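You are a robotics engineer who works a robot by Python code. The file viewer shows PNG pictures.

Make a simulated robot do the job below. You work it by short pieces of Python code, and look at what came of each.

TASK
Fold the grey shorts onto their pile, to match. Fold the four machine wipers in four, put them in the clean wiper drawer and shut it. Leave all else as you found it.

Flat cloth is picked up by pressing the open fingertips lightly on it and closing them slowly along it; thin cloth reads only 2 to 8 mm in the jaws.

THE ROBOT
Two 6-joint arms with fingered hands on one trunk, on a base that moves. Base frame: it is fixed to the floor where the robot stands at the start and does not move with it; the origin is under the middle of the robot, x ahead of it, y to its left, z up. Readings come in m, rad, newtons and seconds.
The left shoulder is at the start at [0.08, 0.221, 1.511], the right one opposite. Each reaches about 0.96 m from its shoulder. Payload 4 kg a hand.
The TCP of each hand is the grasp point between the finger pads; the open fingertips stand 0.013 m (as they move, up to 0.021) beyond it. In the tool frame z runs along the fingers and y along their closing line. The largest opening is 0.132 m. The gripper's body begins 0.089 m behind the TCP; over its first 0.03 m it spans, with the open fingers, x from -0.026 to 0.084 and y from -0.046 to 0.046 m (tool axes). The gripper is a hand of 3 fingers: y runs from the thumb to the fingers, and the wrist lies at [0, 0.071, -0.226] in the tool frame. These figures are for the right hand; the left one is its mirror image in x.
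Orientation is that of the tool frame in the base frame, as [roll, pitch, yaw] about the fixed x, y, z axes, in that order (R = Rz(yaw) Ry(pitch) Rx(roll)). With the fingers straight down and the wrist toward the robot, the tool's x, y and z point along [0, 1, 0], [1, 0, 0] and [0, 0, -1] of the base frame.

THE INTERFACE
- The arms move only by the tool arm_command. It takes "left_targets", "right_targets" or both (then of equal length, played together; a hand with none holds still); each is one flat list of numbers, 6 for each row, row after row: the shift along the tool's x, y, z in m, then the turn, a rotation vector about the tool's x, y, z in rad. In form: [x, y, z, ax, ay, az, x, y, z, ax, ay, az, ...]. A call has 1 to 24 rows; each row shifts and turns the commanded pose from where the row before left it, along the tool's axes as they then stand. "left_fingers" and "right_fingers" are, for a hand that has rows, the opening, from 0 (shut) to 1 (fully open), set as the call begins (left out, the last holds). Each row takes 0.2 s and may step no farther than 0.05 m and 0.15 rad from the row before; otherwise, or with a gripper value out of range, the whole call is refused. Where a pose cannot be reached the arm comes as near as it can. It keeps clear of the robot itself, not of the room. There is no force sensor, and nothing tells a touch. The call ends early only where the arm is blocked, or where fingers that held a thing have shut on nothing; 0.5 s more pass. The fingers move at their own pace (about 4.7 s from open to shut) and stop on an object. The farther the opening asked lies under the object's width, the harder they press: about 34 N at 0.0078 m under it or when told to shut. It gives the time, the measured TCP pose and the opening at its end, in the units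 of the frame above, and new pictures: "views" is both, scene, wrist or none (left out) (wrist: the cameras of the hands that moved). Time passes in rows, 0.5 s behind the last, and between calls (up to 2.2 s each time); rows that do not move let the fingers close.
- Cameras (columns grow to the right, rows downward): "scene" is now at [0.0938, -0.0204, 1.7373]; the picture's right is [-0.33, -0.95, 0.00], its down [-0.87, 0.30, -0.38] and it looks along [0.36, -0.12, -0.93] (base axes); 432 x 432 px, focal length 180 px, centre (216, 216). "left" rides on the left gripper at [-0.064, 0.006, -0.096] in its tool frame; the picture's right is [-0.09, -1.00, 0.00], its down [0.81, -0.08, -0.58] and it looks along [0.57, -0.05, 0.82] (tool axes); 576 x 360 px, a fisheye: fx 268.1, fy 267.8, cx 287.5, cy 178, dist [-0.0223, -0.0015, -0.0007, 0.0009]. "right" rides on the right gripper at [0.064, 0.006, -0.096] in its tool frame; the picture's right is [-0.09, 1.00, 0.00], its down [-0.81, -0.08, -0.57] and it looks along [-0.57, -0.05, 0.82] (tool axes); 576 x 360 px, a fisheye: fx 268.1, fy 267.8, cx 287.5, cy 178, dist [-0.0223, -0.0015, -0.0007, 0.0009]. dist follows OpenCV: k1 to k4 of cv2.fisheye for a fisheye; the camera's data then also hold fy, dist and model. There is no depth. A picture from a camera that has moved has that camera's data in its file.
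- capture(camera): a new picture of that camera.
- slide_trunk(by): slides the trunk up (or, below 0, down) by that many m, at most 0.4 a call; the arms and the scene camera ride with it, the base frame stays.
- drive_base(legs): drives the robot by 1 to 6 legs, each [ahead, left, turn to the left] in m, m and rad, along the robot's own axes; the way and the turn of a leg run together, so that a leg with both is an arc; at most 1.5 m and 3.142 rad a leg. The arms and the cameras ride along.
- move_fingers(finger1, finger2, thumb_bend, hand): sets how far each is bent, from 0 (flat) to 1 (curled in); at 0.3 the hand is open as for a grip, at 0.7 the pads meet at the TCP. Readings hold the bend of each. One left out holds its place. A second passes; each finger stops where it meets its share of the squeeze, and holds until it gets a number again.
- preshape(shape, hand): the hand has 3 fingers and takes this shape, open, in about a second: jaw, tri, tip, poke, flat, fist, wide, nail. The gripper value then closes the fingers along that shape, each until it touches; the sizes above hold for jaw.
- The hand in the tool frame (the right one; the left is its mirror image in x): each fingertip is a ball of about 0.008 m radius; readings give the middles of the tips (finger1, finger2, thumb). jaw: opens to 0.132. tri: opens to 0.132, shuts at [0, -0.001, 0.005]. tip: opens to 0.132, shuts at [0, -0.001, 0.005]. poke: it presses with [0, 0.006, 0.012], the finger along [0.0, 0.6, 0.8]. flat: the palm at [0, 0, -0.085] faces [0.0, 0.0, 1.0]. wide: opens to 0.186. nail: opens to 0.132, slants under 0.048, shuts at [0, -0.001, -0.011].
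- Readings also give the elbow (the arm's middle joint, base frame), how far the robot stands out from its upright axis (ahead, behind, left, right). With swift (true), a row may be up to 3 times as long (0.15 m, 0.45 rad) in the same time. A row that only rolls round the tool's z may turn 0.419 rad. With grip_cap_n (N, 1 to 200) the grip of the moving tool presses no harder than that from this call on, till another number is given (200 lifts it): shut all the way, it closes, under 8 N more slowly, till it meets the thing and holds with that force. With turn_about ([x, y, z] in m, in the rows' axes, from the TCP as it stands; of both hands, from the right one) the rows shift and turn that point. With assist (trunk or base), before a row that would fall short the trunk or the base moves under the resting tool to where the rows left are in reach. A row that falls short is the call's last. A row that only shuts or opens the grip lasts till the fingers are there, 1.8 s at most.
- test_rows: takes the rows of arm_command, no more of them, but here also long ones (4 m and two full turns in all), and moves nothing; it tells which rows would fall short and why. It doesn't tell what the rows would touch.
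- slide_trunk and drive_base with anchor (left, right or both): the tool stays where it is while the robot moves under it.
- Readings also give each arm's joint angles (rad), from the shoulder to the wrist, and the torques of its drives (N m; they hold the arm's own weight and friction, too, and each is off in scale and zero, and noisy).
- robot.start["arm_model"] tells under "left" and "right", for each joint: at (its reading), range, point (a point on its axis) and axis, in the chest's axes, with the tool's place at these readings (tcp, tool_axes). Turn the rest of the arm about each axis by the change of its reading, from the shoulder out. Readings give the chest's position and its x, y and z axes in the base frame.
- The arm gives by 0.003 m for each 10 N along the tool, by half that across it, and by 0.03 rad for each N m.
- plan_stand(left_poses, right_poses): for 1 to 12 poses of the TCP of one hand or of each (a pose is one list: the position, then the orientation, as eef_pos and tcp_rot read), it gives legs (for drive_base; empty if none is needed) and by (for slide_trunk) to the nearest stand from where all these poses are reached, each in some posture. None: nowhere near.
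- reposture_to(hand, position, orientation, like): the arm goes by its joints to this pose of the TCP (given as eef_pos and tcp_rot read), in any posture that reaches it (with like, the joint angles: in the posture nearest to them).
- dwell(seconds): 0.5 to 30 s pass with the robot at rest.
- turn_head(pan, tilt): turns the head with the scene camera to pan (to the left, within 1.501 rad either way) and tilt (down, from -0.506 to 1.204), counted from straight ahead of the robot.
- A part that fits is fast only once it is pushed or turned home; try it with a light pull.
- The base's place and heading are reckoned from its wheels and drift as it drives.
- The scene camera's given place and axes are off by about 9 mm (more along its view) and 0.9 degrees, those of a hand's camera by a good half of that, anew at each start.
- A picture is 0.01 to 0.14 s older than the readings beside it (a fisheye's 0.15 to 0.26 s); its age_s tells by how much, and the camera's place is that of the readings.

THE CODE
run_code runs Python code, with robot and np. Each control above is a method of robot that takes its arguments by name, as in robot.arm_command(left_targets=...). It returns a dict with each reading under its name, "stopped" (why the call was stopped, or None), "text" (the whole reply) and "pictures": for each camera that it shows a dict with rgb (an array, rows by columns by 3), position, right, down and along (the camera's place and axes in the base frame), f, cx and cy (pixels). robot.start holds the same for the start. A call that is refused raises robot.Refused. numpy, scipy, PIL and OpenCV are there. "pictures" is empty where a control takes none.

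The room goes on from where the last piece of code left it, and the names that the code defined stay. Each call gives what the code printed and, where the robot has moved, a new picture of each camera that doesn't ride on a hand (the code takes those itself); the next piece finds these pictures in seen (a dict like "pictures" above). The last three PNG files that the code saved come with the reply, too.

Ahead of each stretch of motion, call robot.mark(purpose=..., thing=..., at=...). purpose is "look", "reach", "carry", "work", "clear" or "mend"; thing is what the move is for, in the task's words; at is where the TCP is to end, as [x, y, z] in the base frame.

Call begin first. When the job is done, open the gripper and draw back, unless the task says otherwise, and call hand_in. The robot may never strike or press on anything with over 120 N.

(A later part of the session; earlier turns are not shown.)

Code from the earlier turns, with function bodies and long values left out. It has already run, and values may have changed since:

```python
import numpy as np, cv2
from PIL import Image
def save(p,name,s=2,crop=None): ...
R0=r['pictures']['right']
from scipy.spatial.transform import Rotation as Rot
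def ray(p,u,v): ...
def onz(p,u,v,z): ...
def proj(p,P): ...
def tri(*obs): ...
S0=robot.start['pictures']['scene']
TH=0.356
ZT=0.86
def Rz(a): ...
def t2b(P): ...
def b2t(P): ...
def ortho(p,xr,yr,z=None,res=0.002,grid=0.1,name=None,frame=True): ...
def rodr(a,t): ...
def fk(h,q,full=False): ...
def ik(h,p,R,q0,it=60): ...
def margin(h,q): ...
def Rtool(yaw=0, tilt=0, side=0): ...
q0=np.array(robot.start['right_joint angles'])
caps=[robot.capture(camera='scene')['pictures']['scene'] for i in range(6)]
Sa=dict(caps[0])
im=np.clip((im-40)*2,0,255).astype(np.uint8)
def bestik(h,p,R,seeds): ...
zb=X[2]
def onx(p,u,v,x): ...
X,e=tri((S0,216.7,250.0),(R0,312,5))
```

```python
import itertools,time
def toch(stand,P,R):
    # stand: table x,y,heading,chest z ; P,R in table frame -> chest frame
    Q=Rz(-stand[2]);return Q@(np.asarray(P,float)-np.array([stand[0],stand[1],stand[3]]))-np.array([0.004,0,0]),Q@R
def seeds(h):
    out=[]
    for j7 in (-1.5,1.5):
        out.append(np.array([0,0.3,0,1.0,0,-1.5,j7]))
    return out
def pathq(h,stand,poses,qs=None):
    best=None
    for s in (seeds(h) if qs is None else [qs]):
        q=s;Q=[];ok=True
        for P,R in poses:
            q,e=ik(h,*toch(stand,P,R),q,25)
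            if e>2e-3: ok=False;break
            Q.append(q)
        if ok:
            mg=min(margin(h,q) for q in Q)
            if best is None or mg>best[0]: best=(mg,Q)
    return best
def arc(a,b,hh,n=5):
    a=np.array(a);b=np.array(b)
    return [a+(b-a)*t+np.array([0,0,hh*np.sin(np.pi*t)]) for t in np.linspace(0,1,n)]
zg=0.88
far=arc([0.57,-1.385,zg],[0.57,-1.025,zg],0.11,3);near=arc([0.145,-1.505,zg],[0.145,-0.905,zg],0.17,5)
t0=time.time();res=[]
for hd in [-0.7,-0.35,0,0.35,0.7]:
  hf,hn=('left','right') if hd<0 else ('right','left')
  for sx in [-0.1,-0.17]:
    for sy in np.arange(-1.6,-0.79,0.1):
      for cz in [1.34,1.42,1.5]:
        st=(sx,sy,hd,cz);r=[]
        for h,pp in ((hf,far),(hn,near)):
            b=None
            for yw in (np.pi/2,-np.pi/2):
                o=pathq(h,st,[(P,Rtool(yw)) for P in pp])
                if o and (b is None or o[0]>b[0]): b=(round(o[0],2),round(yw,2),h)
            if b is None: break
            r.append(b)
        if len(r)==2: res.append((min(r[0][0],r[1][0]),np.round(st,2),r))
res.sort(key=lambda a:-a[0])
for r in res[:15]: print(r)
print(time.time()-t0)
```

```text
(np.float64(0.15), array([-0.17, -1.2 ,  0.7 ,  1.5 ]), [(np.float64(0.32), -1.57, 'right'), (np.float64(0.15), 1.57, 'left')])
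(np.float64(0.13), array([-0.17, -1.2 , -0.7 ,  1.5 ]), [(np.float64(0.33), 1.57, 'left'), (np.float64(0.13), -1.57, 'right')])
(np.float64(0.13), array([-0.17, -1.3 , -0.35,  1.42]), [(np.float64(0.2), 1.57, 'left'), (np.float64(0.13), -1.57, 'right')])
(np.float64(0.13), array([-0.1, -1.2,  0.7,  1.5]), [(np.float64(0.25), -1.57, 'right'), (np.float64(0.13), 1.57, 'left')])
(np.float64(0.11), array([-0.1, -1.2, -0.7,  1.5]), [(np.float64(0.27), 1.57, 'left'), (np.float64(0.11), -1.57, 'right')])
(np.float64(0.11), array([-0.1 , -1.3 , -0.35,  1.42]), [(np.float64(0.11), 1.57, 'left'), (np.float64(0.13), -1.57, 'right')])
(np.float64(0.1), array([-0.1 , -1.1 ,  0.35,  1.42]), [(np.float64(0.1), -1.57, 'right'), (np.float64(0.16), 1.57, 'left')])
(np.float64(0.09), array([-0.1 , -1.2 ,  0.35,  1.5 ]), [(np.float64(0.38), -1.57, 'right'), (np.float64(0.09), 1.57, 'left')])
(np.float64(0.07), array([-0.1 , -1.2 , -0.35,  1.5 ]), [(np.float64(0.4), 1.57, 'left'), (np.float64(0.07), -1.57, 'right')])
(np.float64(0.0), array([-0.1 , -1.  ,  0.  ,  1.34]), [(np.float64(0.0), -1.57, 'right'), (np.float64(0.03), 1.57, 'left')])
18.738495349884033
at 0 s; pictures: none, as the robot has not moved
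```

```python
from scipy.spatial.transform import Slerp
ST=dict(robot.start);CMD={}
def upd(r):
    for k,v in r.items():
        if k not in('pictures','text'): ST[k]=v
    return r
def meas(h): return np.array(ST[h+'_eef_pos']),Rot.from_euler('xyz',ST[h+'_tcp_rot']).as_matrix()
def sync(*hs):
    for h in hs or ('left','right'): CMD[h]=meas(h)
sync()
def tpose(h,cmd=True):
    p,R=CMD[h] if cmd else meas(h);return b2t(p),Rz(-TH)@R
def stand():
    x,y,a=ST['robot x, y, heading'];P=b2t([x,y,0]);return (P[0],P[1],a-TH,ST['chest position'][2])
def jq(h): return np.array(ST[h+'_joint angles'])
def rows_of(h,poses):
    p,R=CMD[h];out=[]
    for P,Q in poses:
        pb=t2b(P);Rb=Rz(TH)@Q
        out+=list(R.T@(pb-p))+list(Rot.from_matrix(R.T@Rb).as_rotvec());p,R=pb,Rb
    return [float(v) for v in out],(p,R)
def dense(ways,step=0.04,rstep=0.13,smooth=0):
    # ways: hand -> list of poses (equal length, table frame); starts at the commanded pose
    hs=list(ways);n=len(ways[hs[0]]);W={h:[tpose(h)]+[(np.array(P,float),R) for P,R in ways[h]] for h in hs}
    steps=step if hasattr(step,'__len__') else [step]*n
    c=[max(1e-6,max(max(np.linalg.norm(W[h][i+1][0]-W[h][i][0])/steps[i],Rot.from_matrix(W[h][i][1].T@W[h][i+1][1]).magnitude()/rstep) for h in hs)) for i in range(n)]
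    if smooth: s=np.r_[0,np.cumsum(c)];ts=np.linspace(0,s[-1],int(np.ceil(s[-1]))+1)[1:]
    else: s=np.r_[0,np.cumsum(np.ceil(c))];ts=np.arange(1,s[-1]+0.5)
    out={}
    for h in hs:
        Ps=np.array([w[0] for w in W[h]]);sl=Slerp(s,Rot.from_matrix([w[1] for w in W[h]]))
        out[h]=[(np.array([np.interp(t,s,Ps[:,k]) for k in range(3)]),sl(min(t,s[-1])).as_matrix()) for t in ts]
    return out
def check(D,verbose=True):
    st=stand();ok=True
    for h in D:
        q=jq(h);mg=[];dq=0
        for i,(P,R) in enumerate(D[h]):
            q2,e=ik(h,*toch(st,P,R),q,30);dq=max(dq,np.abs(q2-q).max());q=q2;mg.append(margin(h,q) if e<2e-3 else -e)
        if verbose: print(h,len(mg),'rows, min margin %.3f at %d, max dq %.2f'%(min(mg),np.argmin(mg),dq),'end q',q.round(2))
        ok&=min(mg)>0
    return ok
def test(D):
    n=len(list(D.values())[0]);idx=np.unique(np.round(np.linspace(0,n-1,min(n,24))).astype(int))
    r=robot.test_rows(**{h+'_targets':rows_of(h,[D[h][i] for i in idx])[0] for h in D});print(r['text']);return r
def show(hs=('left','right')):
    for h in hs:
        P,R=tpose(h,False);Pc,Rc=tpose(h)
        print(h,'at',P,'err mm',((P-Pc)*1000).round(1),'rot err %.3f'%Rot.from_matrix(R.T@Rc).magnitude(),'open',ST[h+'_opening'],'bend',ST[h+'_bend'])
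def run(D,fing=None,views='none',quiet=False,**kw):
    n=len(list(D.values())[0]);k=int(np.ceil(n/24));ed=np.round(np.linspace(0,n,k+1)).astype(int)
    for j in range(k):
        a=dict(kw);end={}
        for h in D:
            a[h+'_targets'],end[h]=rows_of(h,D[h][ed[j]:ed[j+1]])
            if fing and h in fing and j==0: a[h+'_fingers']=float(np.clip(fing[h]/0.132,0,1))
        if views!='none' and j==k-1:a['views']=views
        r=upd(robot.arm_command(**a));CMD.update(end)
        if r['stopped'] or 'short' in r['text']:
            print('STOP',r['stopped'],r['text'][:600]);show(list(D));sync(*D);r['bad']=True;return r
    if not quiet: show(list(D))
    return r
def jpath(h,q1,q2,n,st=None):
    st=st or stand();out=[]
    for t in np.linspace(0,1,n+1)[1:]:
        p,R=fk(h,q1+(q2-q1)*t);Q=Rz(st[2]);out.append((Q@(p+[0.004,0,0])+[st[0],st[1],st[3]],Q@R))
    return out
def mark(purpose,thing,P): robot.mark(purpose=purpose,thing=thing,at=[float(v) for v in t2b(P)])
SA=(-0.16,-1.22,-0.62,1.50)
print(pathq('left',SA,[(P,Rtool(np.pi/2)) for P in far]),pathq('right',SA,[(P,Rtool(-np.pi/2)) for P in near]))
qL=pathq('left',SA,[([0.52,-1.3,1.03],Rtool(np.pi/2,0,-0.2))]);qR=pathq('right',SA,[([0.13,-1.53,1.03],Rtool(-np.pi/2,0.2,0.35))]);print(qL,qR)
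```

```text
(np.float64(0.3253059011504098), [array([ 0.2194,  0.6639,  0.    ,  0.648 ,  0.7173, -1.1188,  1.7116]), array([ 0.5323,  0.4457,  0.    ,  1.3404,  0.6987, -1.6818,  1.7776]), array([ 0.8634,  0.5216,  0.    ,  0.8965,  0.6721, -1.6088,  1.288 ])]) (np.float64(0.16408364741580317), [array([-0.2821,  0.0214,  0.    ,  1.5971,  0.6779, -1.8246,  1.3402]), array([-0.6763,  0.0025,  0.    ,  1.9725,  0.7311, -1.843 ,  1.8812]), array([-1.0544,  0.1438,  0.    ,  1.9578,  0.6335, -1.7261,  2.2297]), array([-1.3373,  0.3117,  0.    ,  1.5757,  0.5154, -1.407 ,  2.3304]), array([-1.5283,  0.7729,  0.    ,  0.4478,  0.6301, -0.7399,  2.1106])])
(np.float64(0.4481916330529314), [array([ 0.3083,  0.2651,  0.    ,  1.7158,  0.5999, -1.5589,  1.935 ])]) (np.float64(0.09191702271003055), [array([-0.2375, -0.1621,  0.    ,  2.221 ,  0.6246, -1.9152,  1.2914])])
at 0 s; pictures: none, as the robot has not moved
```

```python
def handpts(h,op=0.132):
    s=1 if h=='right' else -1;w=op/2+0.018
    pts=[(x,y,z) for x in(-0.025,0.025) for y,z in((w,0.013),(-w,0.013),(max(w,0.06),-0.05),(-max(w,0.06),-0.05),(0.046,-0.09),(-0.046,-0.09),(0.05,-0.14),(-0.05,-0.14))]
    pts+=[(s*0.084,y,z) for y in(-0.03,0.03) for z in(-0.085,-0.125)]+[(x,0.071+y,-0.2) for x in(-0.045,0.045) for y in (-0.05,0.05)]
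    return np.array(pts)
def clear_table(h,poses,op=0.132):
    out=[]
    for P,R in poses:
        X=handpts(h,op)@R.T+P;out.append(np.min(np.maximum.reduce([-X[:,0],X[:,2]-ZT,X[:,1]])))
    return np.array(out)
st=stand();print(st)
P,R=tpose('right')
P1=P+[-0.05,0,0.012];P2=P+[-0.10,0,0.05]
R1=R@Rot.from_rotvec([-0.0,0,0]).as_matrix();R2=Rz(-0.25)@R
q2,e=ik('right',*toch(st,P2,R2),jq('right'));print(q2,e)
P3=np.array([-0.15,-0.42,0.93]);R3=Rz(st[2])@Rtool(-0.6,0.25,0.2)
q3,e=ik('right',*toch(st,P3,R3),q2);print(q3,e)
wr=[(P1,R1),(P2,R2)]+jpath('right',q2,q3,4)+jpath('right',q3,qR[1][0],4)
ql=jq('left');ql[5]=-2.0
wl=jpath('left',ql,qL[1][0],10)
D=dense({'left':wl,'right':wr},smooth=1,step=0.045)
print(clear_table('right',D['right']).round(3),clear_table('left',D['left']).round(3));check(D);r=test(D)
print(np.array([p for p,_ in D['right']]))
```

```text
(np.float64(-0.2919043822970473), np.float64(-0.02439265454556445), -0.357, 1.5108)
[ 0.2759 -0.2962  0.      1.5887 -0.0198 -1.9946 -0.0284] 8.040044754632619e-05
[ 0.6903 -0.4126  0.      2.1304  0.1358 -2.0071 -0.1317] 0.06757362969877798
[-0.008  0.018  0.044  0.07   0.063  0.057  0.054  0.052  0.053  0.066
  0.095  0.105  0.071  0.073  0.076  0.093  0.109  0.126  0.144] [0.066 0.06  0.056 0.054 0.053 0.054 0.057 0.059 0.063 0.067 0.073 0.081
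 0.09  0.1   0.112 0.124 0.136 0.15  0.163]
left 19 rows, min margin 0.022 at 0, max dq 0.11 end q [ 0.31  0.27  0.    1.72  0.6  -1.56  1.94]
right 19 rows, min margin 0.000 at 10, max dq 0.20 end q [-0.24 -0.16  0.    2.22  0.62 -1.92  1.29]
every row is in reach
left fingertips at the last pose, as now bent (base frame): [[0.567, 0.399, 1.04], [0.548, 0.386, 1.035], [0.644, 0.271, 1.038]]
right fingertips at the last pose, as now bent (base frame): [[0.47, -0.134, 1.056], [0.452, -0.148, 1.048], [0.376, -0.022, 1.023]]
[[-0.0793 -0.3643  0.7422]
 [-0.105  -0.3643  0.7491]
 [-0.1304 -0.3643  0.7684]
 [-0.1529 -0.3653  0.7875]
 [-0.1451 -0.3772  0.8042]
 [-0.1379 -0.3893  0.8216]
 [-0.133  -0.4021  0.8408]
 [-0.1293 -0.415   0.8609]
 [-0.1275 -0.428   0.8824]
 [-0.1275 -0.4406  0.9052]
 [-0.1287 -0.4529  0.9288]
 [-0.0999 -0.4522  0.9453]
 [-0.0618 -0.4474  0.9598]
 [-0.0269 -0.4257  0.9747]
 [ 0.006  -0.4013  0.9895]
 [ 0.0293 -0.3666  1.003 ]
 [ 0.05   -0.3307  1.0163]
 [ 0.0594 -0.2895  1.0285]
 [ 0.0687 -0.2483  1.0408]]
at 0 s; pictures: scene
```

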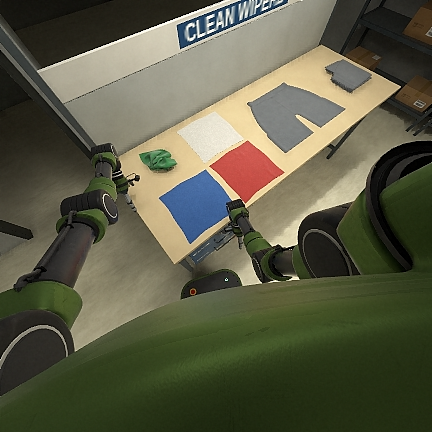

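```python
q2=np.array([0.27,-0.31,0,1.56,0.0,-1.94,0.0]);q3=np.array([0.5,-0.47,0,2.15,0.2,-1.93,0.2])
wr=[(P1,R1)]+jpath('right',q2,q2,1)+jpath('right',q2,q3,4)+jpath('right',q3,qR[1][0],4)
D=dense({'left':wl,'right':wr},smooth=1,step=0.045)
c=clear_table('right',D['right']);print(c.round(3));ok=check(D);print(np.array([p for p,_ in D['right']])[:4])
if ok and c[2:].min()>0.03:
    mark('reach','grey shorts',D['right'][-1][0])
    r=run(D,fing={'left':0.06,'right':0.06});print(r['text'])
```

```text
[-0.009  0.017  0.043  0.071  0.069  0.062  0.057  0.053  0.051  0.05
  0.074  0.091  0.074  0.061  0.066  0.084  0.103  0.123  0.144]
left 19 rows, min margin 0.021 at 0, max dq 0.11 end q [ 0.31  0.27  0.    1.72  0.6  -1.56  1.94]
right 19 rows, min margin 0.066 at 4, max dq 0.15 end q [-0.24 -0.16  0.    2.22  0.62 -1.92  1.29]
[[-0.0788 -0.3643  0.742 ]
 [-0.104  -0.3642  0.7482]
 [-0.1291 -0.3608  0.7595]
 [-0.1542 -0.3575  0.7709]]
STOP None time_s: 3.2
left_eef_pos: [0.6743, 0.317, 0.9676]
left_tcp_rot: [2.762, 0.045, 2.567]
left_opening: 0.0595
left_shape: jaw
left_bend: [0.52, 0.52, 0.52]
left_fingertips: [[-0.0116, 0.0382, 0.005], [0.0118, 0.0378, 0.0047], [0.0007, -0.0391, 0.0039]]
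left_joint angles: [0.15, 0.576, 0.0, 1.07, 0.276, -1.817, 0.881]
left_joint torques: [-1.1, 16.75, 2.01, 9.46, 0.27, -0.31, -0.21]
left_elbow: [0.313, 0.256, 1.217]
right_eef_pos: [0.2872, -0.2872, 0.8539]
right_tcp_rot: [2.886, -0.064, 1.053]
right_opening: 0.0595
right_shape: jaw
right_bend: [0.52, 0.52, 0.52]
right_fingertips: [[0.0123, 0.038, 
left at [0.448  0.0361 0.9676] err mm [ 62.5 -39.  -73.2] rot err 1.209 open 0.0595 bend [0.52, 0.52, 0.52]
right at [-0.1254 -0.3953  0.8539] err mm [-194.1 -146.9 -186.9] rot err 0.451 open 0.0595 bend [0.52, 0.52, 0.52]
time_s: 3.2
left_eef_pos: [0.6743, 0.317, 0.9676]
left_tcp_rot: [2.762, 0.045, 2.567]
left_opening: 0.0595
left_shape: jaw
left_bend: [0.52, 0.52, 0.52]
left_fingertips: [[-0.0116, 0.0382, 0.005], [0.0118, 0.0378, 0.0047], [0.0007, -0.0391, 0.0039]]
left_joint angles: [0.15, 0.576, 0.0, 1.07, 0.276, -1.817, 0.881]
left_joint torques: [-1.1, 16.75, 2.01, 9.46, 0.27, -0.31, -0.21]
left_elbow: [0.313, 0.256, 1.217]
right_eef_pos: [0.2872, -0.2872, 0.8539]
right_tcp_rot: [2.886, -0.064, 1.053]
right_opening: 0.0595
right_shape: jaw
right_bend: [0.52, 0.52, 0.52]
right_fingertips: [[0.0123, 0.038, 0.0052], [-0.0123, 0.0386, 0.0047], [0.0, -0.0394, 0.0044]]
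right_joint angles: [0.391, -0.408, 0.0, 1.911, 0.12, -1.93, 0.129]
right_joint torques: [0.59, 0.59, 0.69, 7.37, 0.03, -0.08, -0.1]
right_elbow: [-0.026, -0.177, 1.152]
right hand out of reach, approached as far as the arm can: row 9 (row 9: the arm would meet the robot's body; short by 0.012 m and 0.035 rad)
left joints allow a turn about the tool's z of: [4.014, -2.094]
right joints allow a turn about the tool's z of: [0.175, 0.0]
trunk travel left (down, up): [-0.763, 0.077]
robot x, y, heading: [0.0019, 0.0024, -0.001]
stands out: [0.73, 0.29, 0.37, 0.36]
chest position: [0.003, 0.0003, 1.5108]
chest axes: [[1.0, 0.0, -0.002], [0.0, 1.0, -0.0002], [0.002, 0.0002, 1.0]]
head pan, tilt: [-0.332, 1.178]
at 3 s; pictures: scene
```

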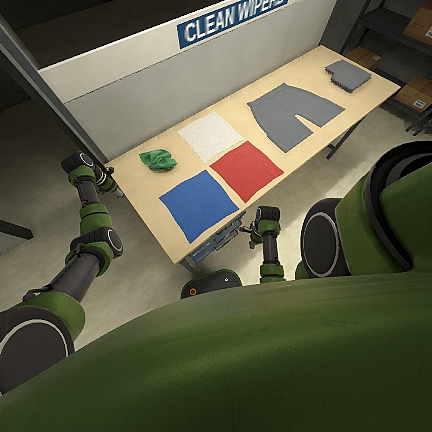

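```python
S1=seen['scene'];R1p=robot.capture(camera='right')['pictures']['right'];L1p=robot.capture(camera='left')['pictures']['left']
save(R1p,'r1.png');save(S1,'s1.png',8,(165,200,285,290))
q3=np.array([0.2,-0.38,0,2.2,0.35,-1.93,0.45])
wr=jpath('right',jq('right'),q3,3)+jpath('right',q3,qR[1][0],3)
wl=jpath('left',jq('left'),qL[1][0],6)
D=dense({'left':wl,'right':wr},smooth=1,step=0.045)
c=clear_table('right',D['right'],0.06);print(c.round(3));ok=check(D);r=test(D);print({k:v for k,v in r.items() if k!='text'})
```

```text
[0.051 0.047 0.058 0.06  0.072 0.086 0.101 0.116 0.133 0.151]
left 10 rows, min margin 0.215 at 0, max dq 0.11 end q [ 0.31  0.27  0.    1.72  0.6  -1.56  1.94]
right 10 rows, min margin 0.074 at 0, max dq 0.17 end q [-0.24 -0.16  0.    2.22  0.62 -1.92  1.29]
right hand would fall short: row 1, 2, 3, 4, 5 (row 1: the arm would meet the robot's body; short by 0.012 m and 0.017 rad; another posture of the arm reaches the last pose; with assist the robot looks for a place from which the rows are in reach)
left fingertips at the last pose, as now bent (base frame): [[0.591, 0.37, 1.038], [0.572, 0.356, 1.033], [0.626, 0.3, 1.036]]
right fingertips at the last pose, as now bent (base frame): [[0.45, -0.106, 1.049], [0.432, -0.12, 1.041], [0.397, -0.052, 1.031]]
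{'stopped': None, 'right hand would fall short': "row 1, 2, 3, 4, 5 (row 1: the arm would meet the robot's body; short by 0.012 m and 0.017 rad; another posture of the arm reaches the last pose; with assist the robot looks for a place from which the rows are in reach)", 'left fingertips at the last pose, as now bent (base frame)': [[0.591, 0.37, 1.038], [0.572, 0.356, 1.033], [0.626, 0.3, 1.036]], 'right fingertips at the last pose, as now bent (base frame)': [[0.45, -0.106, 1.049], [0.432, -0.12, 1.041], [0.397, -0.052, 1.031]], 'pictures': {}}
at 3 s; pictures: scene, r1.png, s1.png
```

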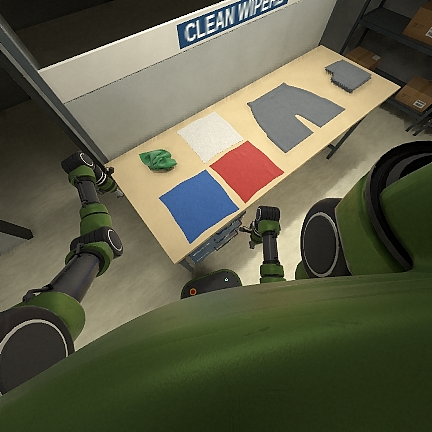

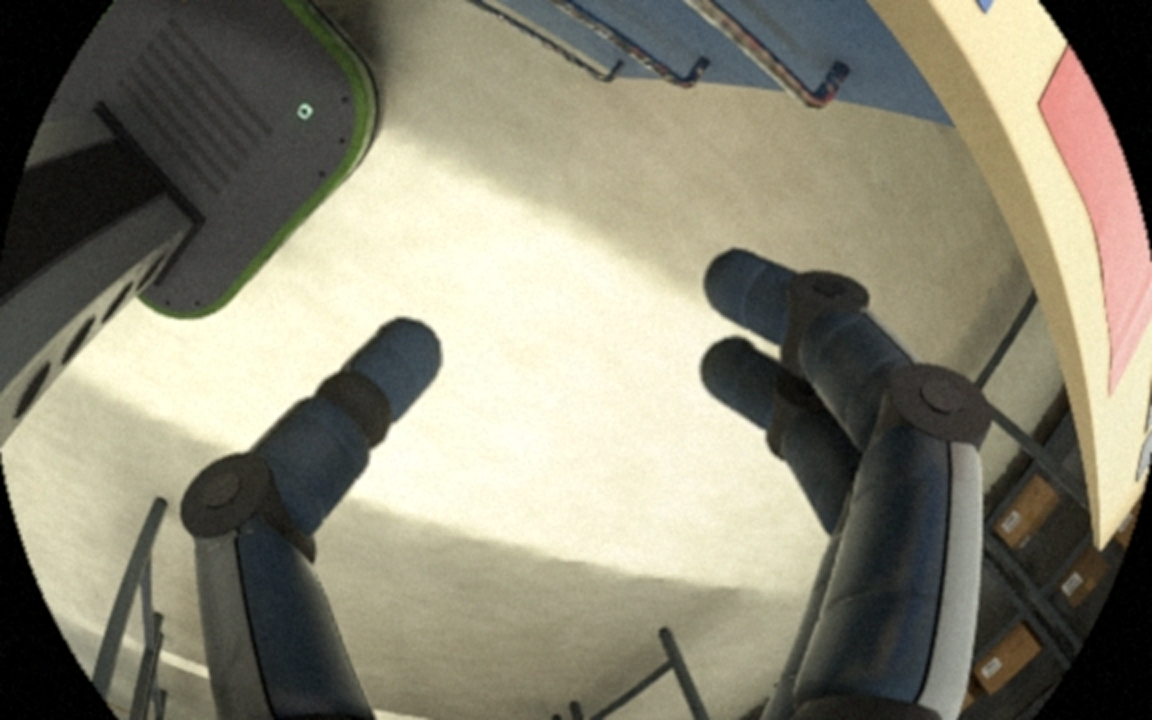

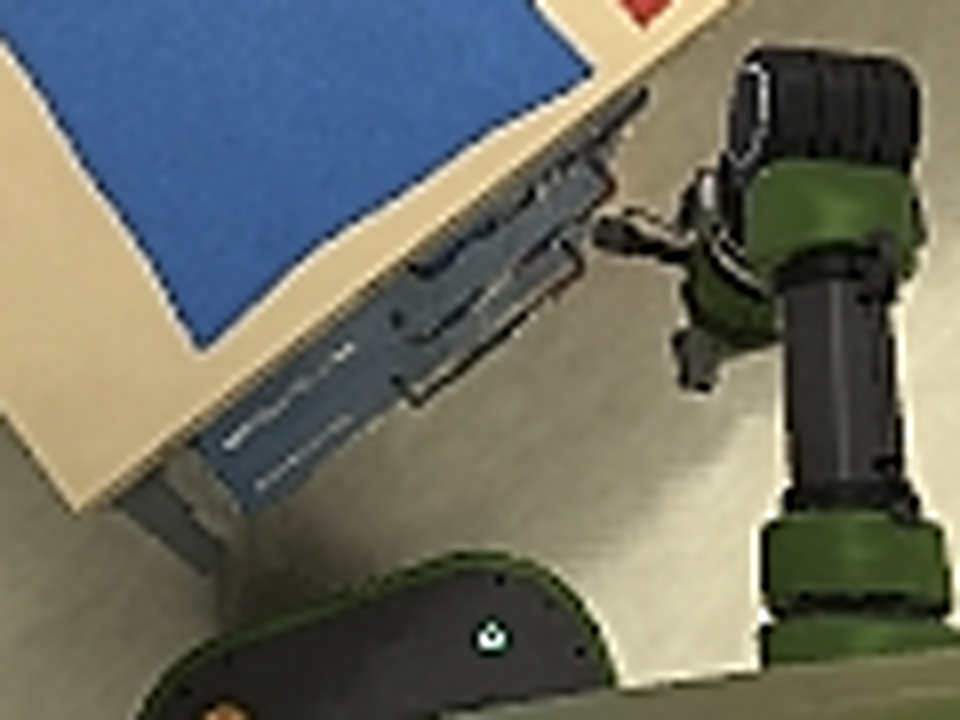

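```python
def tq(h,qs):
    poses=[];q=jq(h)
    for q2_ in qs: poses+=jpath(h,q,np.array(q2_,float),2);q=np.array(q2_,float)
    r=robot.test_rows(**{h+'_targets':rows_of(h,poses)[0]})
    return r['text'].split('\n')[0][:150]
for a in [0.5,0.2,0,-0.25,-0.6,-1.0]:
    for b in [-0.4,-0.3,-0.2,-0.1]:
        print(a,b,tq('right',[[0.35,-0.2,0,1.9,0.2,-1.8,0.2],[a,0.1,0,2.0,0.3,-1.8,0.4],[a,b,0,2.1,0.3,-1.8,0.4]]))
```

```text
0.5 -0.4 every row is in reach
0.5 -0.3 every row is in reach
0.5 -0.2 every row is in reach
0.5 -0.1 every row is in reach
0.2 -0.4 every row is in reach
0.2 -0.3 every row is in reach
0.2 -0.2 every row is in reach
0.2 -0.1 every row is in reach
0 -0.4 every row is in reach
0 -0.3 every row is in reach
0 -0.2 every row is in reach
0 -0.1 every row is in reach
-0.25 -0.4 every row is in reach
-0.25 -0.3 every row is in reach
-0.25 -0.2 every row is in reach
-0.25 -0.1 every row is in reach
-0.6 -0.4 every row is in reach
-0.6 -0.3 every row is in reach
-0.6 -0.2 every row is in reach
-0.6 -0.1 every row is in reach
-1.0 -0.4 right hand would fall short: row 4 (row 4: the arm would meet the other arm; short by 0.047 m and 0.087 rad; another posture of the arm reaches the la
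-1.0 -0.3 right hand would fall short: row 4 (row 4: the arm would meet the other arm; short by 0.047 m and 0.087 rad; another posture of the arm reaches the la
-1.0 -0.2 right hand would fall short: row 4 (row 4: the arm would meet the other arm; short by 0.047 m and 0.087 rad; another posture of the arm reaches the la
-1.0 -0.1 right hand would fall short: row 4 (row 4: the arm would meet the other arm; short by 0.047 m and 0.087 rad; another posture of the arm reaches the la
at 3 s; pictures: scene
```

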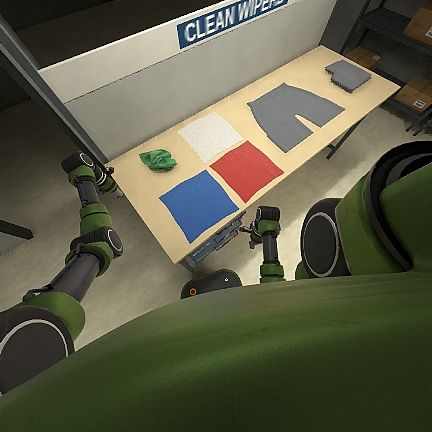

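```python
for j7 in [-2.8,-2.2,-1.6,-1.0,-0.5,0,0.25,0.5,0.8,1.1,1.4,1.8,2.2,2.8]:
    s=''
    for j6 in [-1.98,-1.92,-1.86,-1.8,-1.7,-1.6]:
        t=tq('right',[[0.35,-0.1,0,1.9,0.2,-1.5,0.1],[0.3,0.1,0,1.9,0.2,-1.5,j7],[0.3,0.1,0,1.9,0.2,j6,j7]])
        s+=' ok ' if t.startswith('every') else (' B  ' if 'body' in t else ' ?  ')
    print(j7,s)
```

```text
-2.8  ok  ok  ok  ok  ok  ok 
-2.2  ok  ok  ok  ok  ok  ok 
-1.6  ok  ok  ok  ok  ok  ok 
-1.0  ok  ok  ok  ok  ok  ok 
-0.5  ok  ok  ok  ok  ok  ok 
0  ok  ok  ok  ok  ok  ok 
0.25  ok  ok  ok  ok  ok  ok 
0.5  ok  ok  ok  ok  ok  ok 
0.8  ok  ok  ok  ok  ok  ok 
1.1  ok  ok  ok  ok  ok  ok 
1.4  ok  ok  ok  ok  ok  ok 
1.8  ok  ok  ok  ok  ok  ok 
2.2  ok  ok  ok  ok  ok  ok 
2.8  ok  ok  ok  ok  ok  ok
at 3 s; pictures: scene
```

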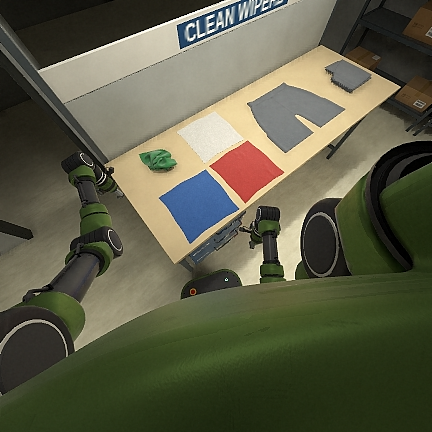

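```python
def tst(D):
    n=len(list(D.values())[0]);idx=np.unique(np.round(np.linspace(0,n-1,min(n,24))).astype(int))
    r=robot.test_rows(**{h+'_targets':rows_of(h,[D[h][i] for i in idx])[0] for h in D})
    return ' | '.join(l[:170] for l in r['text'].split('\n') if 'fingertips' not in l)
for q3 in [[0.2,-0.38,0,2.2,0.35,-1.93,0.45],[0.2,-0.38,0,2.2,0.35,-1.8,0.45],[0.2,-0.3,0,2.1,0.35,-1.93,0.45],[0.3,-0.3,0,2.1,0.35,-1.9,0.3],[0.35,-0.25,0,2.05,0.3,-1.9,0.3],[0.4,-0.2,0,2.05,0.3,-1.9,0.3]]:
    q3=np.array(q3)
    wr=jpath('right',jq('right'),q3,3)+jpath('right',q3,qR[1][0],3)
    D=dense({'right':wr},smooth=1,step=0.03)
    print(q3,clear_table('right',D['right'],0.06).min().round(3),tst(D))
```

```text
[ 0.2  -0.38  0.    2.2   0.35 -1.93  0.45] 0.039 right hand would fall short: row 1, 2, 3, 4, 5, 6 (row 1: the arm would meet the robot's body; short by 0.004 m and 0.0 rad; another posture of the arm reaches the last p
[ 0.2  -0.38  0.    2.2   0.35 -1.8   0.45] 0.04 right hand would fall short: row 1 (row 1: the arm would meet the robot's body; short by 0.004 m and 0.017 rad; another posture of the arm reaches the last pose; with ass
[ 0.2  -0.3   0.    2.1   0.35 -1.93  0.45] 0.034 every row is in reach
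[ 0.3  -0.3   0.    2.1   0.35 -1.9   0.3 ] 0.034 every row is in reach
[ 0.35 -0.25  0.    2.05  0.3  -1.9   0.3 ] 0.032 every row is in reach
[ 0.4  -0.2   0.    2.05  0.3  -1.9   0.3 ] 0.034 every row is in reach
at 3 s; pictures: scene
```

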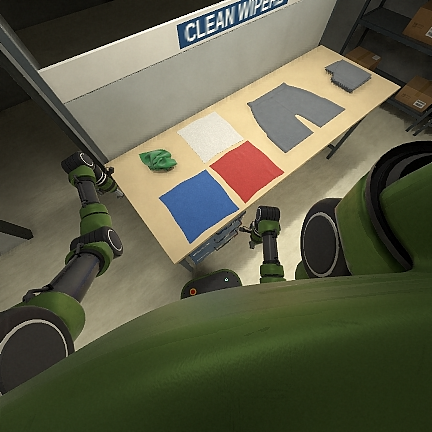

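```python
q3=np.array([0.25,-0.31,0,2.12,0.35,-1.9,0.35])
wr=jpath('right',jq('right'),q3,3)+jpath('right',q3,qR[1][0],3)
wl=jpath('left',jq('left'),qL[1][0],6)
D=dense({'left':wl,'right':wr},smooth=1,step=0.045)
t=tst(D);print(t,clear_table('right',D['right'],0.06).min())
def legs_to(targets):
    x,y,a,_=stand();L=[]
    for X,Y,A in targets:
        d=Rz(-a)[:2,:2]@np.array([X-x,Y-y]);w=A-a
        if abs(w)>1e-4:
            V=np.array([[np.sin(w),-(1-np.cos(w))],[1-np.cos(w),np.sin(w)]])/w;d=np.linalg.solve(V,d)
        L.append([float(d[0]),float(d[1]),float(w)]);x,y,a=X,Y,A
    return L
def drive(targets,**kw):
    r=upd(robot.drive_base(legs=legs_to(targets),**kw));sync();print('stopped',r['stopped'],'stand',np.round(stand(),3));return r
if t.startswith('every'):
    r=run(D)
    if not r.get('bad'):
        mark('reach','grey shorts',[0.52,-1.3,1.03])
        r=drive([(-0.31,-0.75,-0.45),SA[:3]]);show()
```

```text
every row is in reach 0.044304686643290125
left at [0.3859 0.0753 1.0406] err mm [ 0.3  0.2 -0.2] rot err 0.004 open 0.0595 bend [0.52, 0.52, 0.52]
right at [ 0.0677 -0.2478  1.0423] err mm [-1.   0.5  1.5] rot err 0.003 open 0.0595 bend [0.52, 0.52, 0.52]
stopped None stand [-0.143 -1.231 -0.621  1.511]
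left at [ 0.5384 -1.312   1.0408] err mm [0. 0. 0.] rot err 0.000 open 0.0595 bend [0.52, 0.52, 0.52]
right at [ 0.1465 -1.5414  1.0425] err mm [0. 0. 0.] rot err 0.000 open 0.0595 bend [0.52, 0.52, 0.52]
at 13 s; pictures: scene
```

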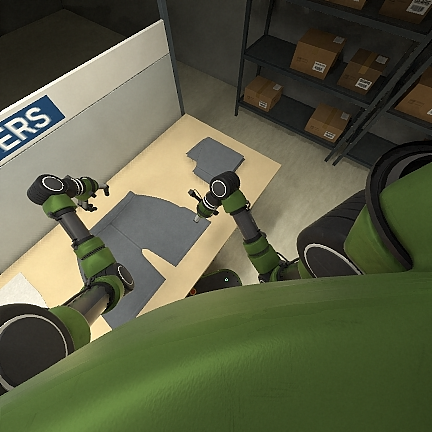

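```python
def cap(c,n=3):
    cs=[robot.capture(camera=c)['pictures'][c] for i in range(n)]
    p=dict(cs[-1]);p['rgb']=np.mean([x['rgb'] for x in cs],0).astype(np.uint8);return p
S2=cap('scene',5);L2=cap('left');R2p=cap('right')
ortho(S2,(-0.1,0.8),(-2.1,-0.7),res=0.0012,name='o.png')
save(L2,'l.png');save(R2p,'r.png')
```

```text
at 13 s; pictures: o.png, l.png, r.png
```

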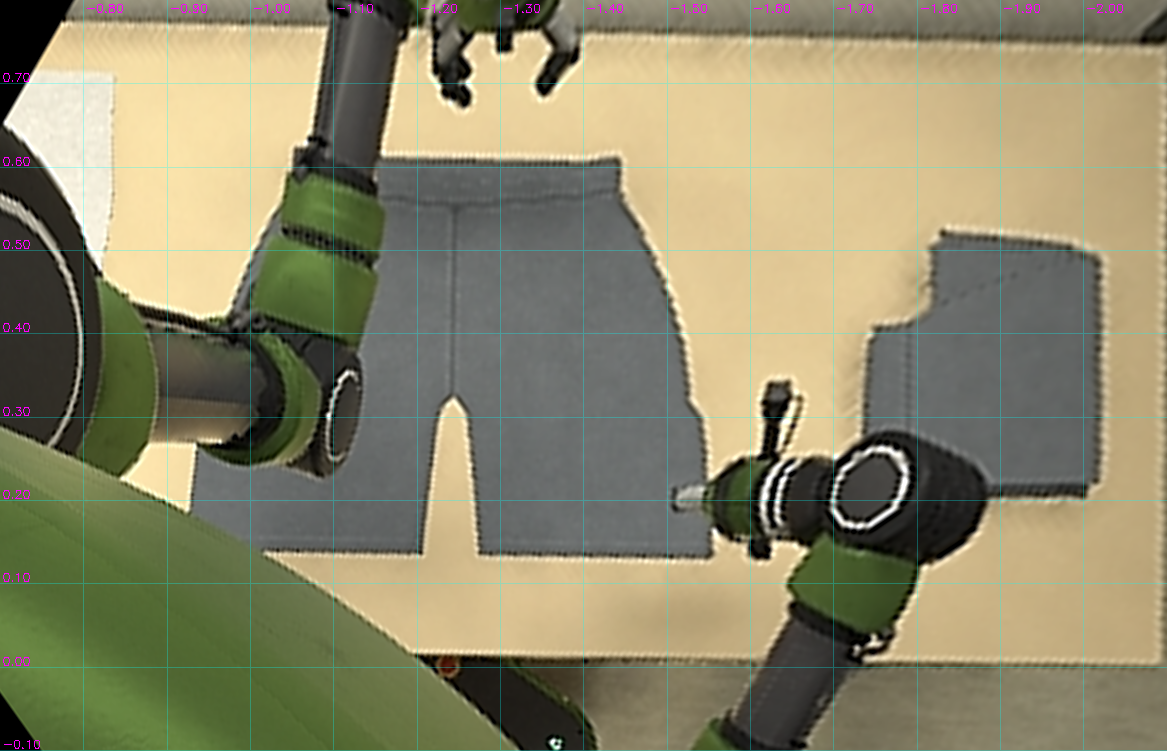

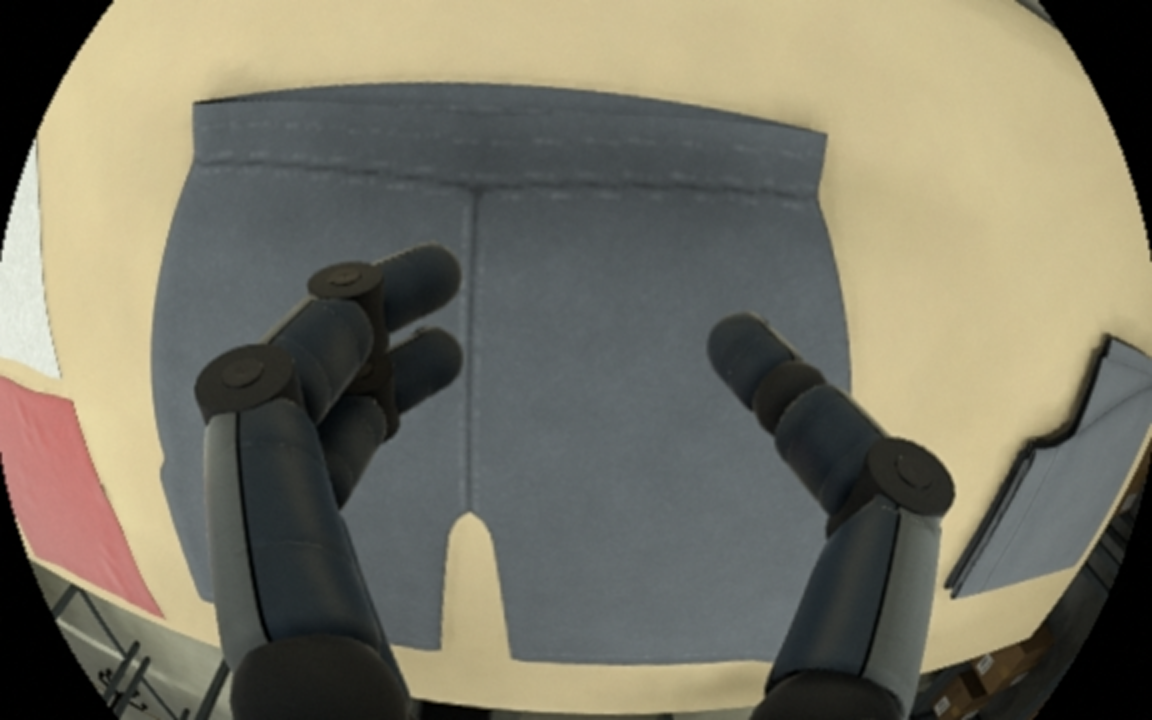

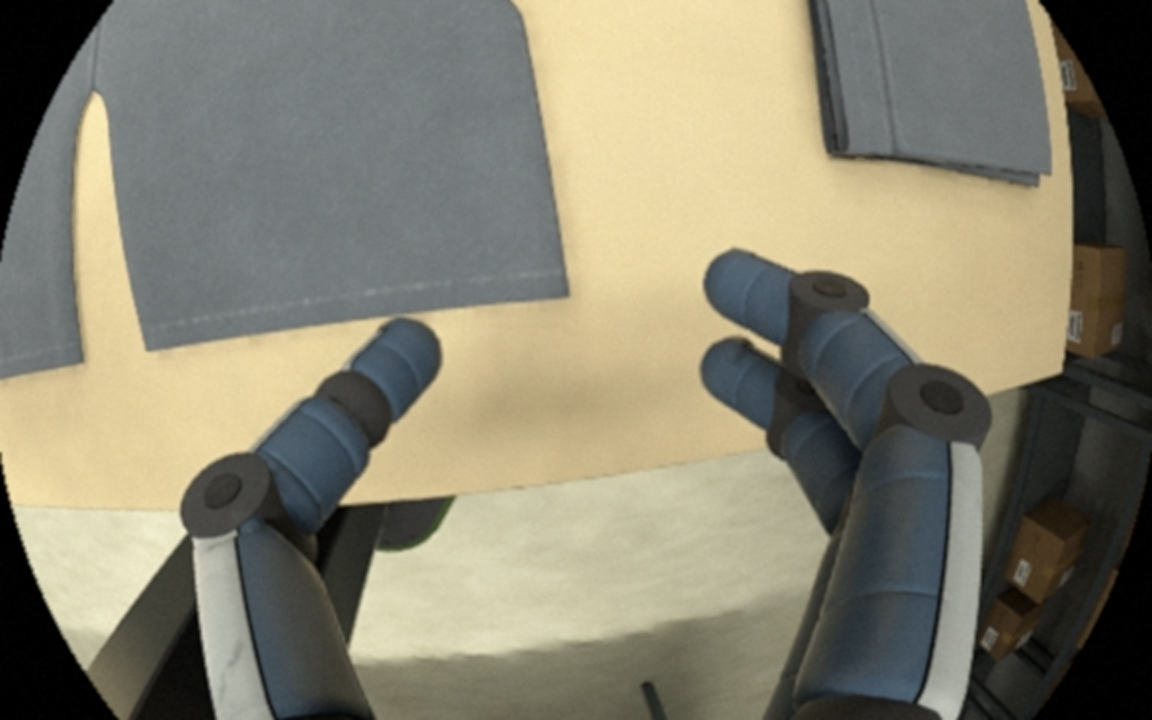

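```python
def h2(u,v,s=2): return ((u+0.5)/s-0.5,(v+0.5)/s-0.5)
for n,a,b in [('crotch',(469,511),(96,90)),('hemRin',(511,659),(146,350)),('hemLin',(440,650),(83,362)),('pile near-left top',(954,597),(847,153)),('pile near-right top',(1077,566),(1051,174)),('table corner',(1036,635),(1063,372))]:
    X,e=tri((L2,*h2(*a)),(R2p,*h2(*b)));print(n,b2t(X),np.round(e,4),'scene px',proj(S2,X))
a=ortho(L2,(0.0,0.75),(-2.1,-0.8),res=0.0012,name='ol.png',z=0.855)
b=ortho(R2p,(0.0,0.75),(-2.1,-0.8),res=0.0012,name='or.png',z=0.855)
save(S2,'s.png',7,(100,105,290,290))
```

```text
crotch [ 0.323  -1.2558  0.8496] [0.0003 0.0003] scene px [144.3097 247.3005]
hemRin [ 0.1349 -1.2879  0.853 ] [0.0007 0.0007] scene px [177.3859 264.3166]
hemLin [ 0.1356 -1.2187  0.8517] [0.0012 0.0012] scene px [167.7503 276.6688]
pile near-left top [ 0.2091 -1.7539  0.8702] [0.001 0.001] scene px [220.4826 186.2572]
pile near-right top [ 0.214  -2.0139  0.8831] [0.0007 0.0007] scene px [244.7351 154.1797]
table corner [-0.0031 -2.1438  0.8466] [0.0041 0.0041] scene px [285.2068 160.9671]
at 13 s; pictures: ol.png, or.png, s.png
```

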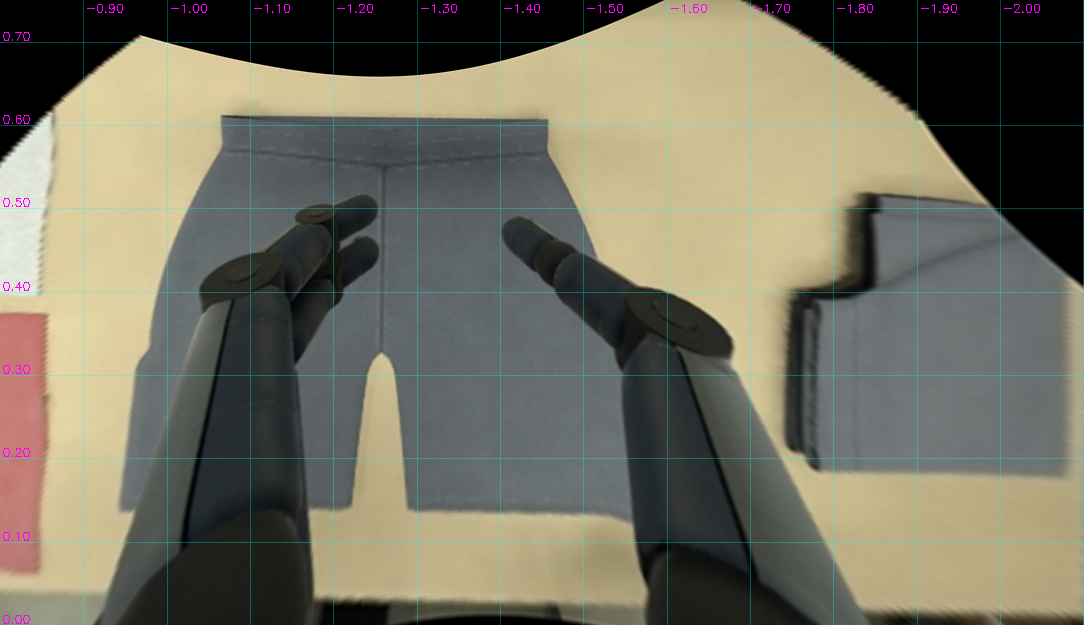

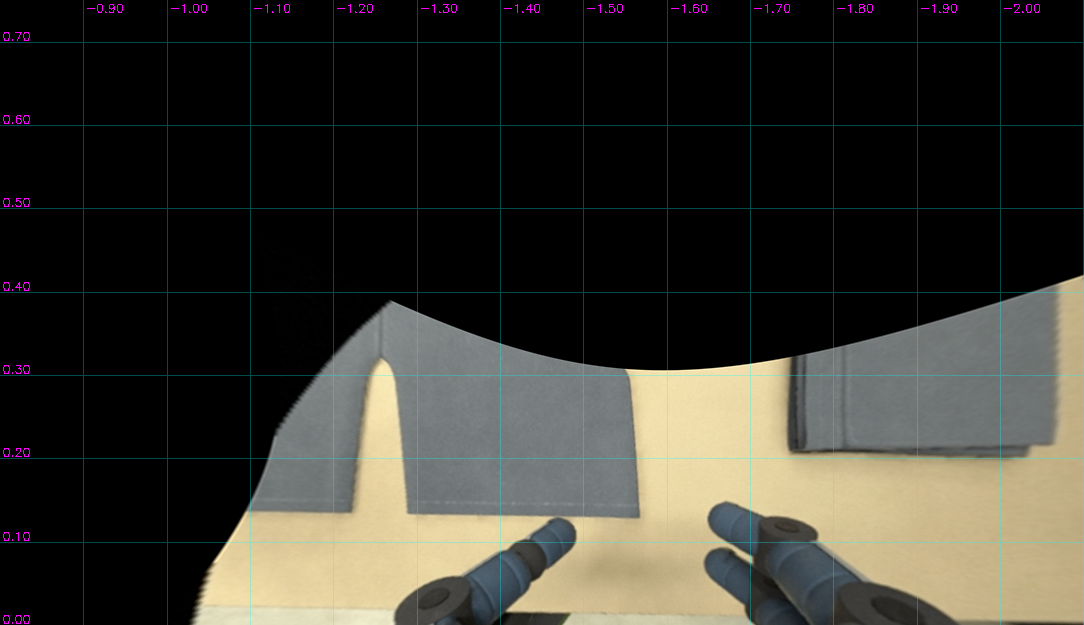

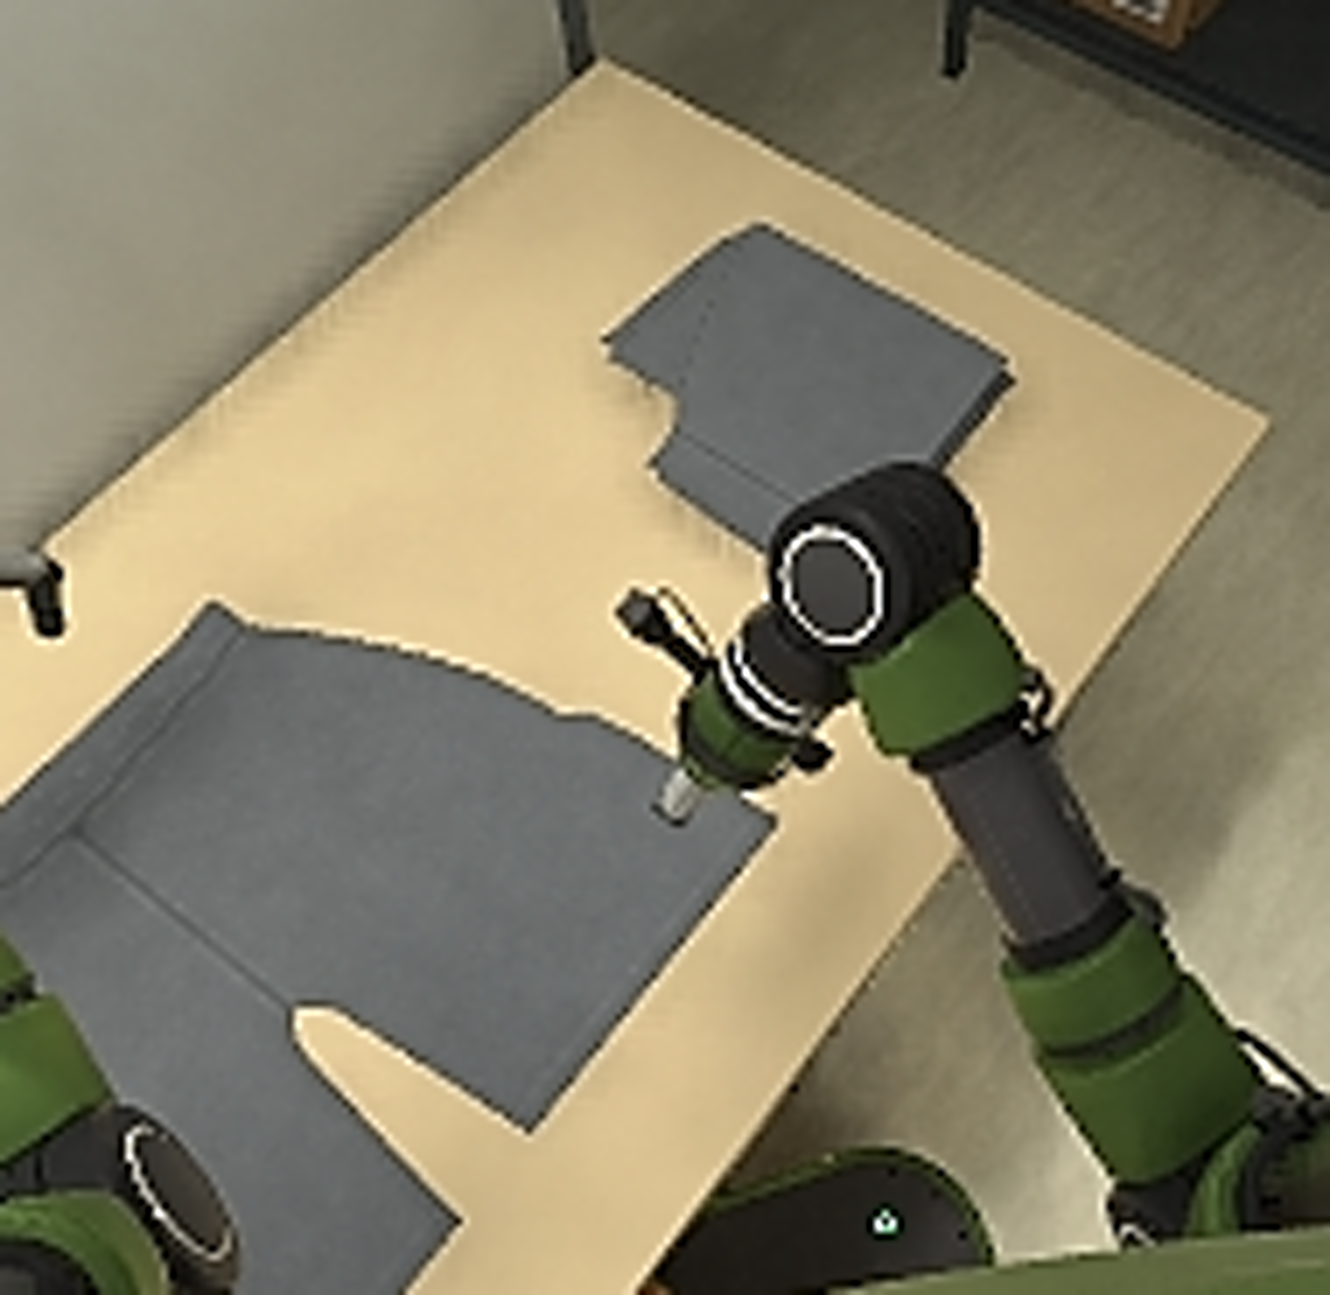

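```python
ZT=0.848
def tips(h):
    p,R=meas(h);return np.array(ST[h+'_fingertips'])@R.T+p
def ov(p,h,name,s=4,crop=(170,90,420,230)):
    im=cv2.resize(p['rgb'],None,fx=s,fy=s,interpolation=cv2.INTER_CUBIC)
    for T in tips(h):
        uv=proj(p,T);rr=268*np.arcsin(0.008/np.linalg.norm(T-p['position']))
        cv2.circle(im,tuple(np.round((uv+0.5)*s-0.5).astype(int)),int(rr*s),(255,0,0),1);print(h,uv)
    Image.fromarray(im[crop[1]*s:crop[3]*s,crop[0]*s:crop[2]*s]).save(name)
ov(L2,'left','l.png');ov(R2p,'right','r.png')
for n,p,uv in [('WR',L2,(827,134)),('WL',L2,(194,103)),('HL',L2,(202,599)),('HR',R2p,(569,296)),('Wc',L2,(476,190))]: print(n,b2t(onz(p,*h2(*uv),0.851)))
```

```text
left [202.6381 136.0903]
left [206.9683 179.8123]
left [369.3381 173.927 ]
right [374.4699 134.8002]
right [371.8656 181.445 ]
right [205.0186 172.999 ]
WR [ 0.6072 -1.4591  0.851 ]
WL [ 0.6116 -1.0629  0.851 ]
HL [ 0.1325 -0.9399  0.851 ]
HR [ 0.1287 -1.5675  0.851 ]
Wc [ 0.5491 -1.2594  0.851 ]
at 13 s; pictures: l.png, r.png
```

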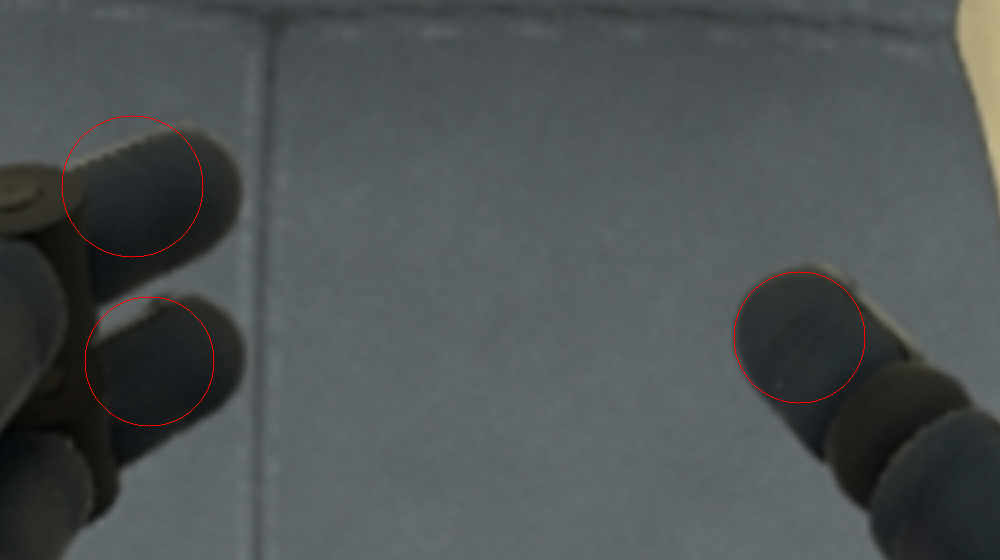

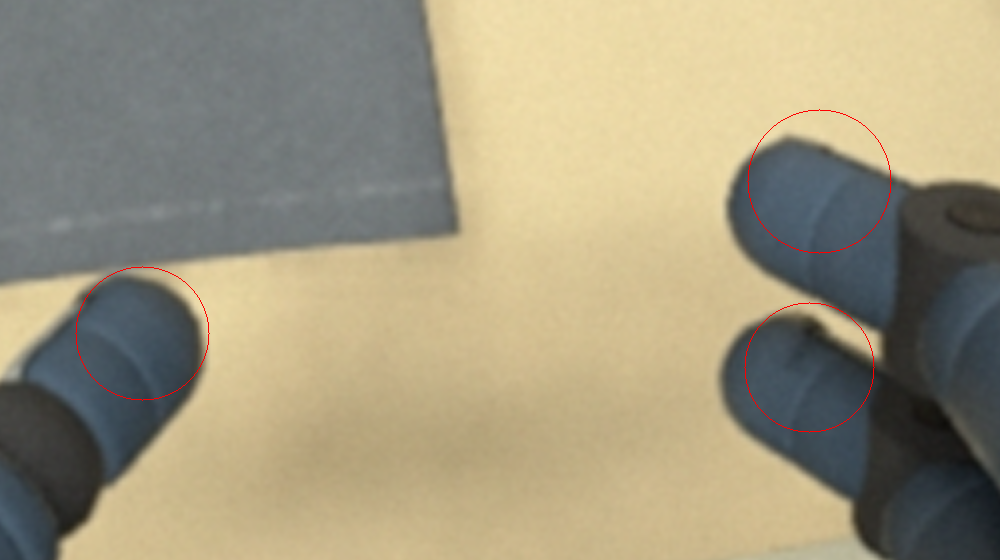

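```python
YL=Rtool(np.pi/2);YR=Rtool(-np.pi/2)
gW=np.array([0.583,-1.423,0.874]);gH=np.array([0.156,-1.529,0.874])
def foldarc(a,b,hh,R0,R1=None,n=10,Rm=None,p=1.0):
    a=np.array(a,float);b=np.array(b,float);R1=R0 if R1 is None else R1
    sl=Slerp([0,0.5,1],Rot.from_matrix([R0,Slerp([0,1],Rot.from_matrix([R0,R1]))(0.5).as_matrix() if Rm is None else Rm,R1]))
    out=[]
    for t in np.linspace(0,1,n+1)[1:]:
        s=(1-np.cos(np.pi*t))/2;s=p*s+(1-p)*t
        out.append((a+(b-a)*s+np.array([0,0,hh*np.sin(np.pi*t)]),sl(s).as_matrix()))
    return out
D=dense({'left':[(gW+[0,0.01,0.05],YL),(gW,YL)],'right':[(gH+[0,0,0.05],YR),(gH,YR)]},step=[0.04,0.02])
Dall=dense({'left':[(gW,YL)]+foldarc(gW,[0.585,-1.11,0.885],0.09,YL,Rtool(np.pi/2,-0.3)),'right':[(gH,YR)]+foldarc(gH,[0.16,-0.99,0.885],0.15,YR,Rtool(-np.pi/2,0.3),Rm=Rtool(-np.pi/2,0.1,0.15))},smooth=1)
check(Dall);print(tst(Dall));print(tst(D))
```

```text
left 22 rows, min margin 0.339 at 18, max dq 0.42 end q [ 0.85  0.56  0.    0.72  0.96 -1.6   1.21]
right 22 rows, min margin 0.105 at 7, max dq 0.32 end q [-1.53  0.72  0.    0.57  0.29 -0.99  2.35]
right hand would fall short: row 16, 17, 18, 19 (row 16: the arm would meet the other arm; short by 0.01 m and 0.017 rad; another posture of the arm reaches the last pose
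every row is in reach
at 13 s; pictures: scene
```

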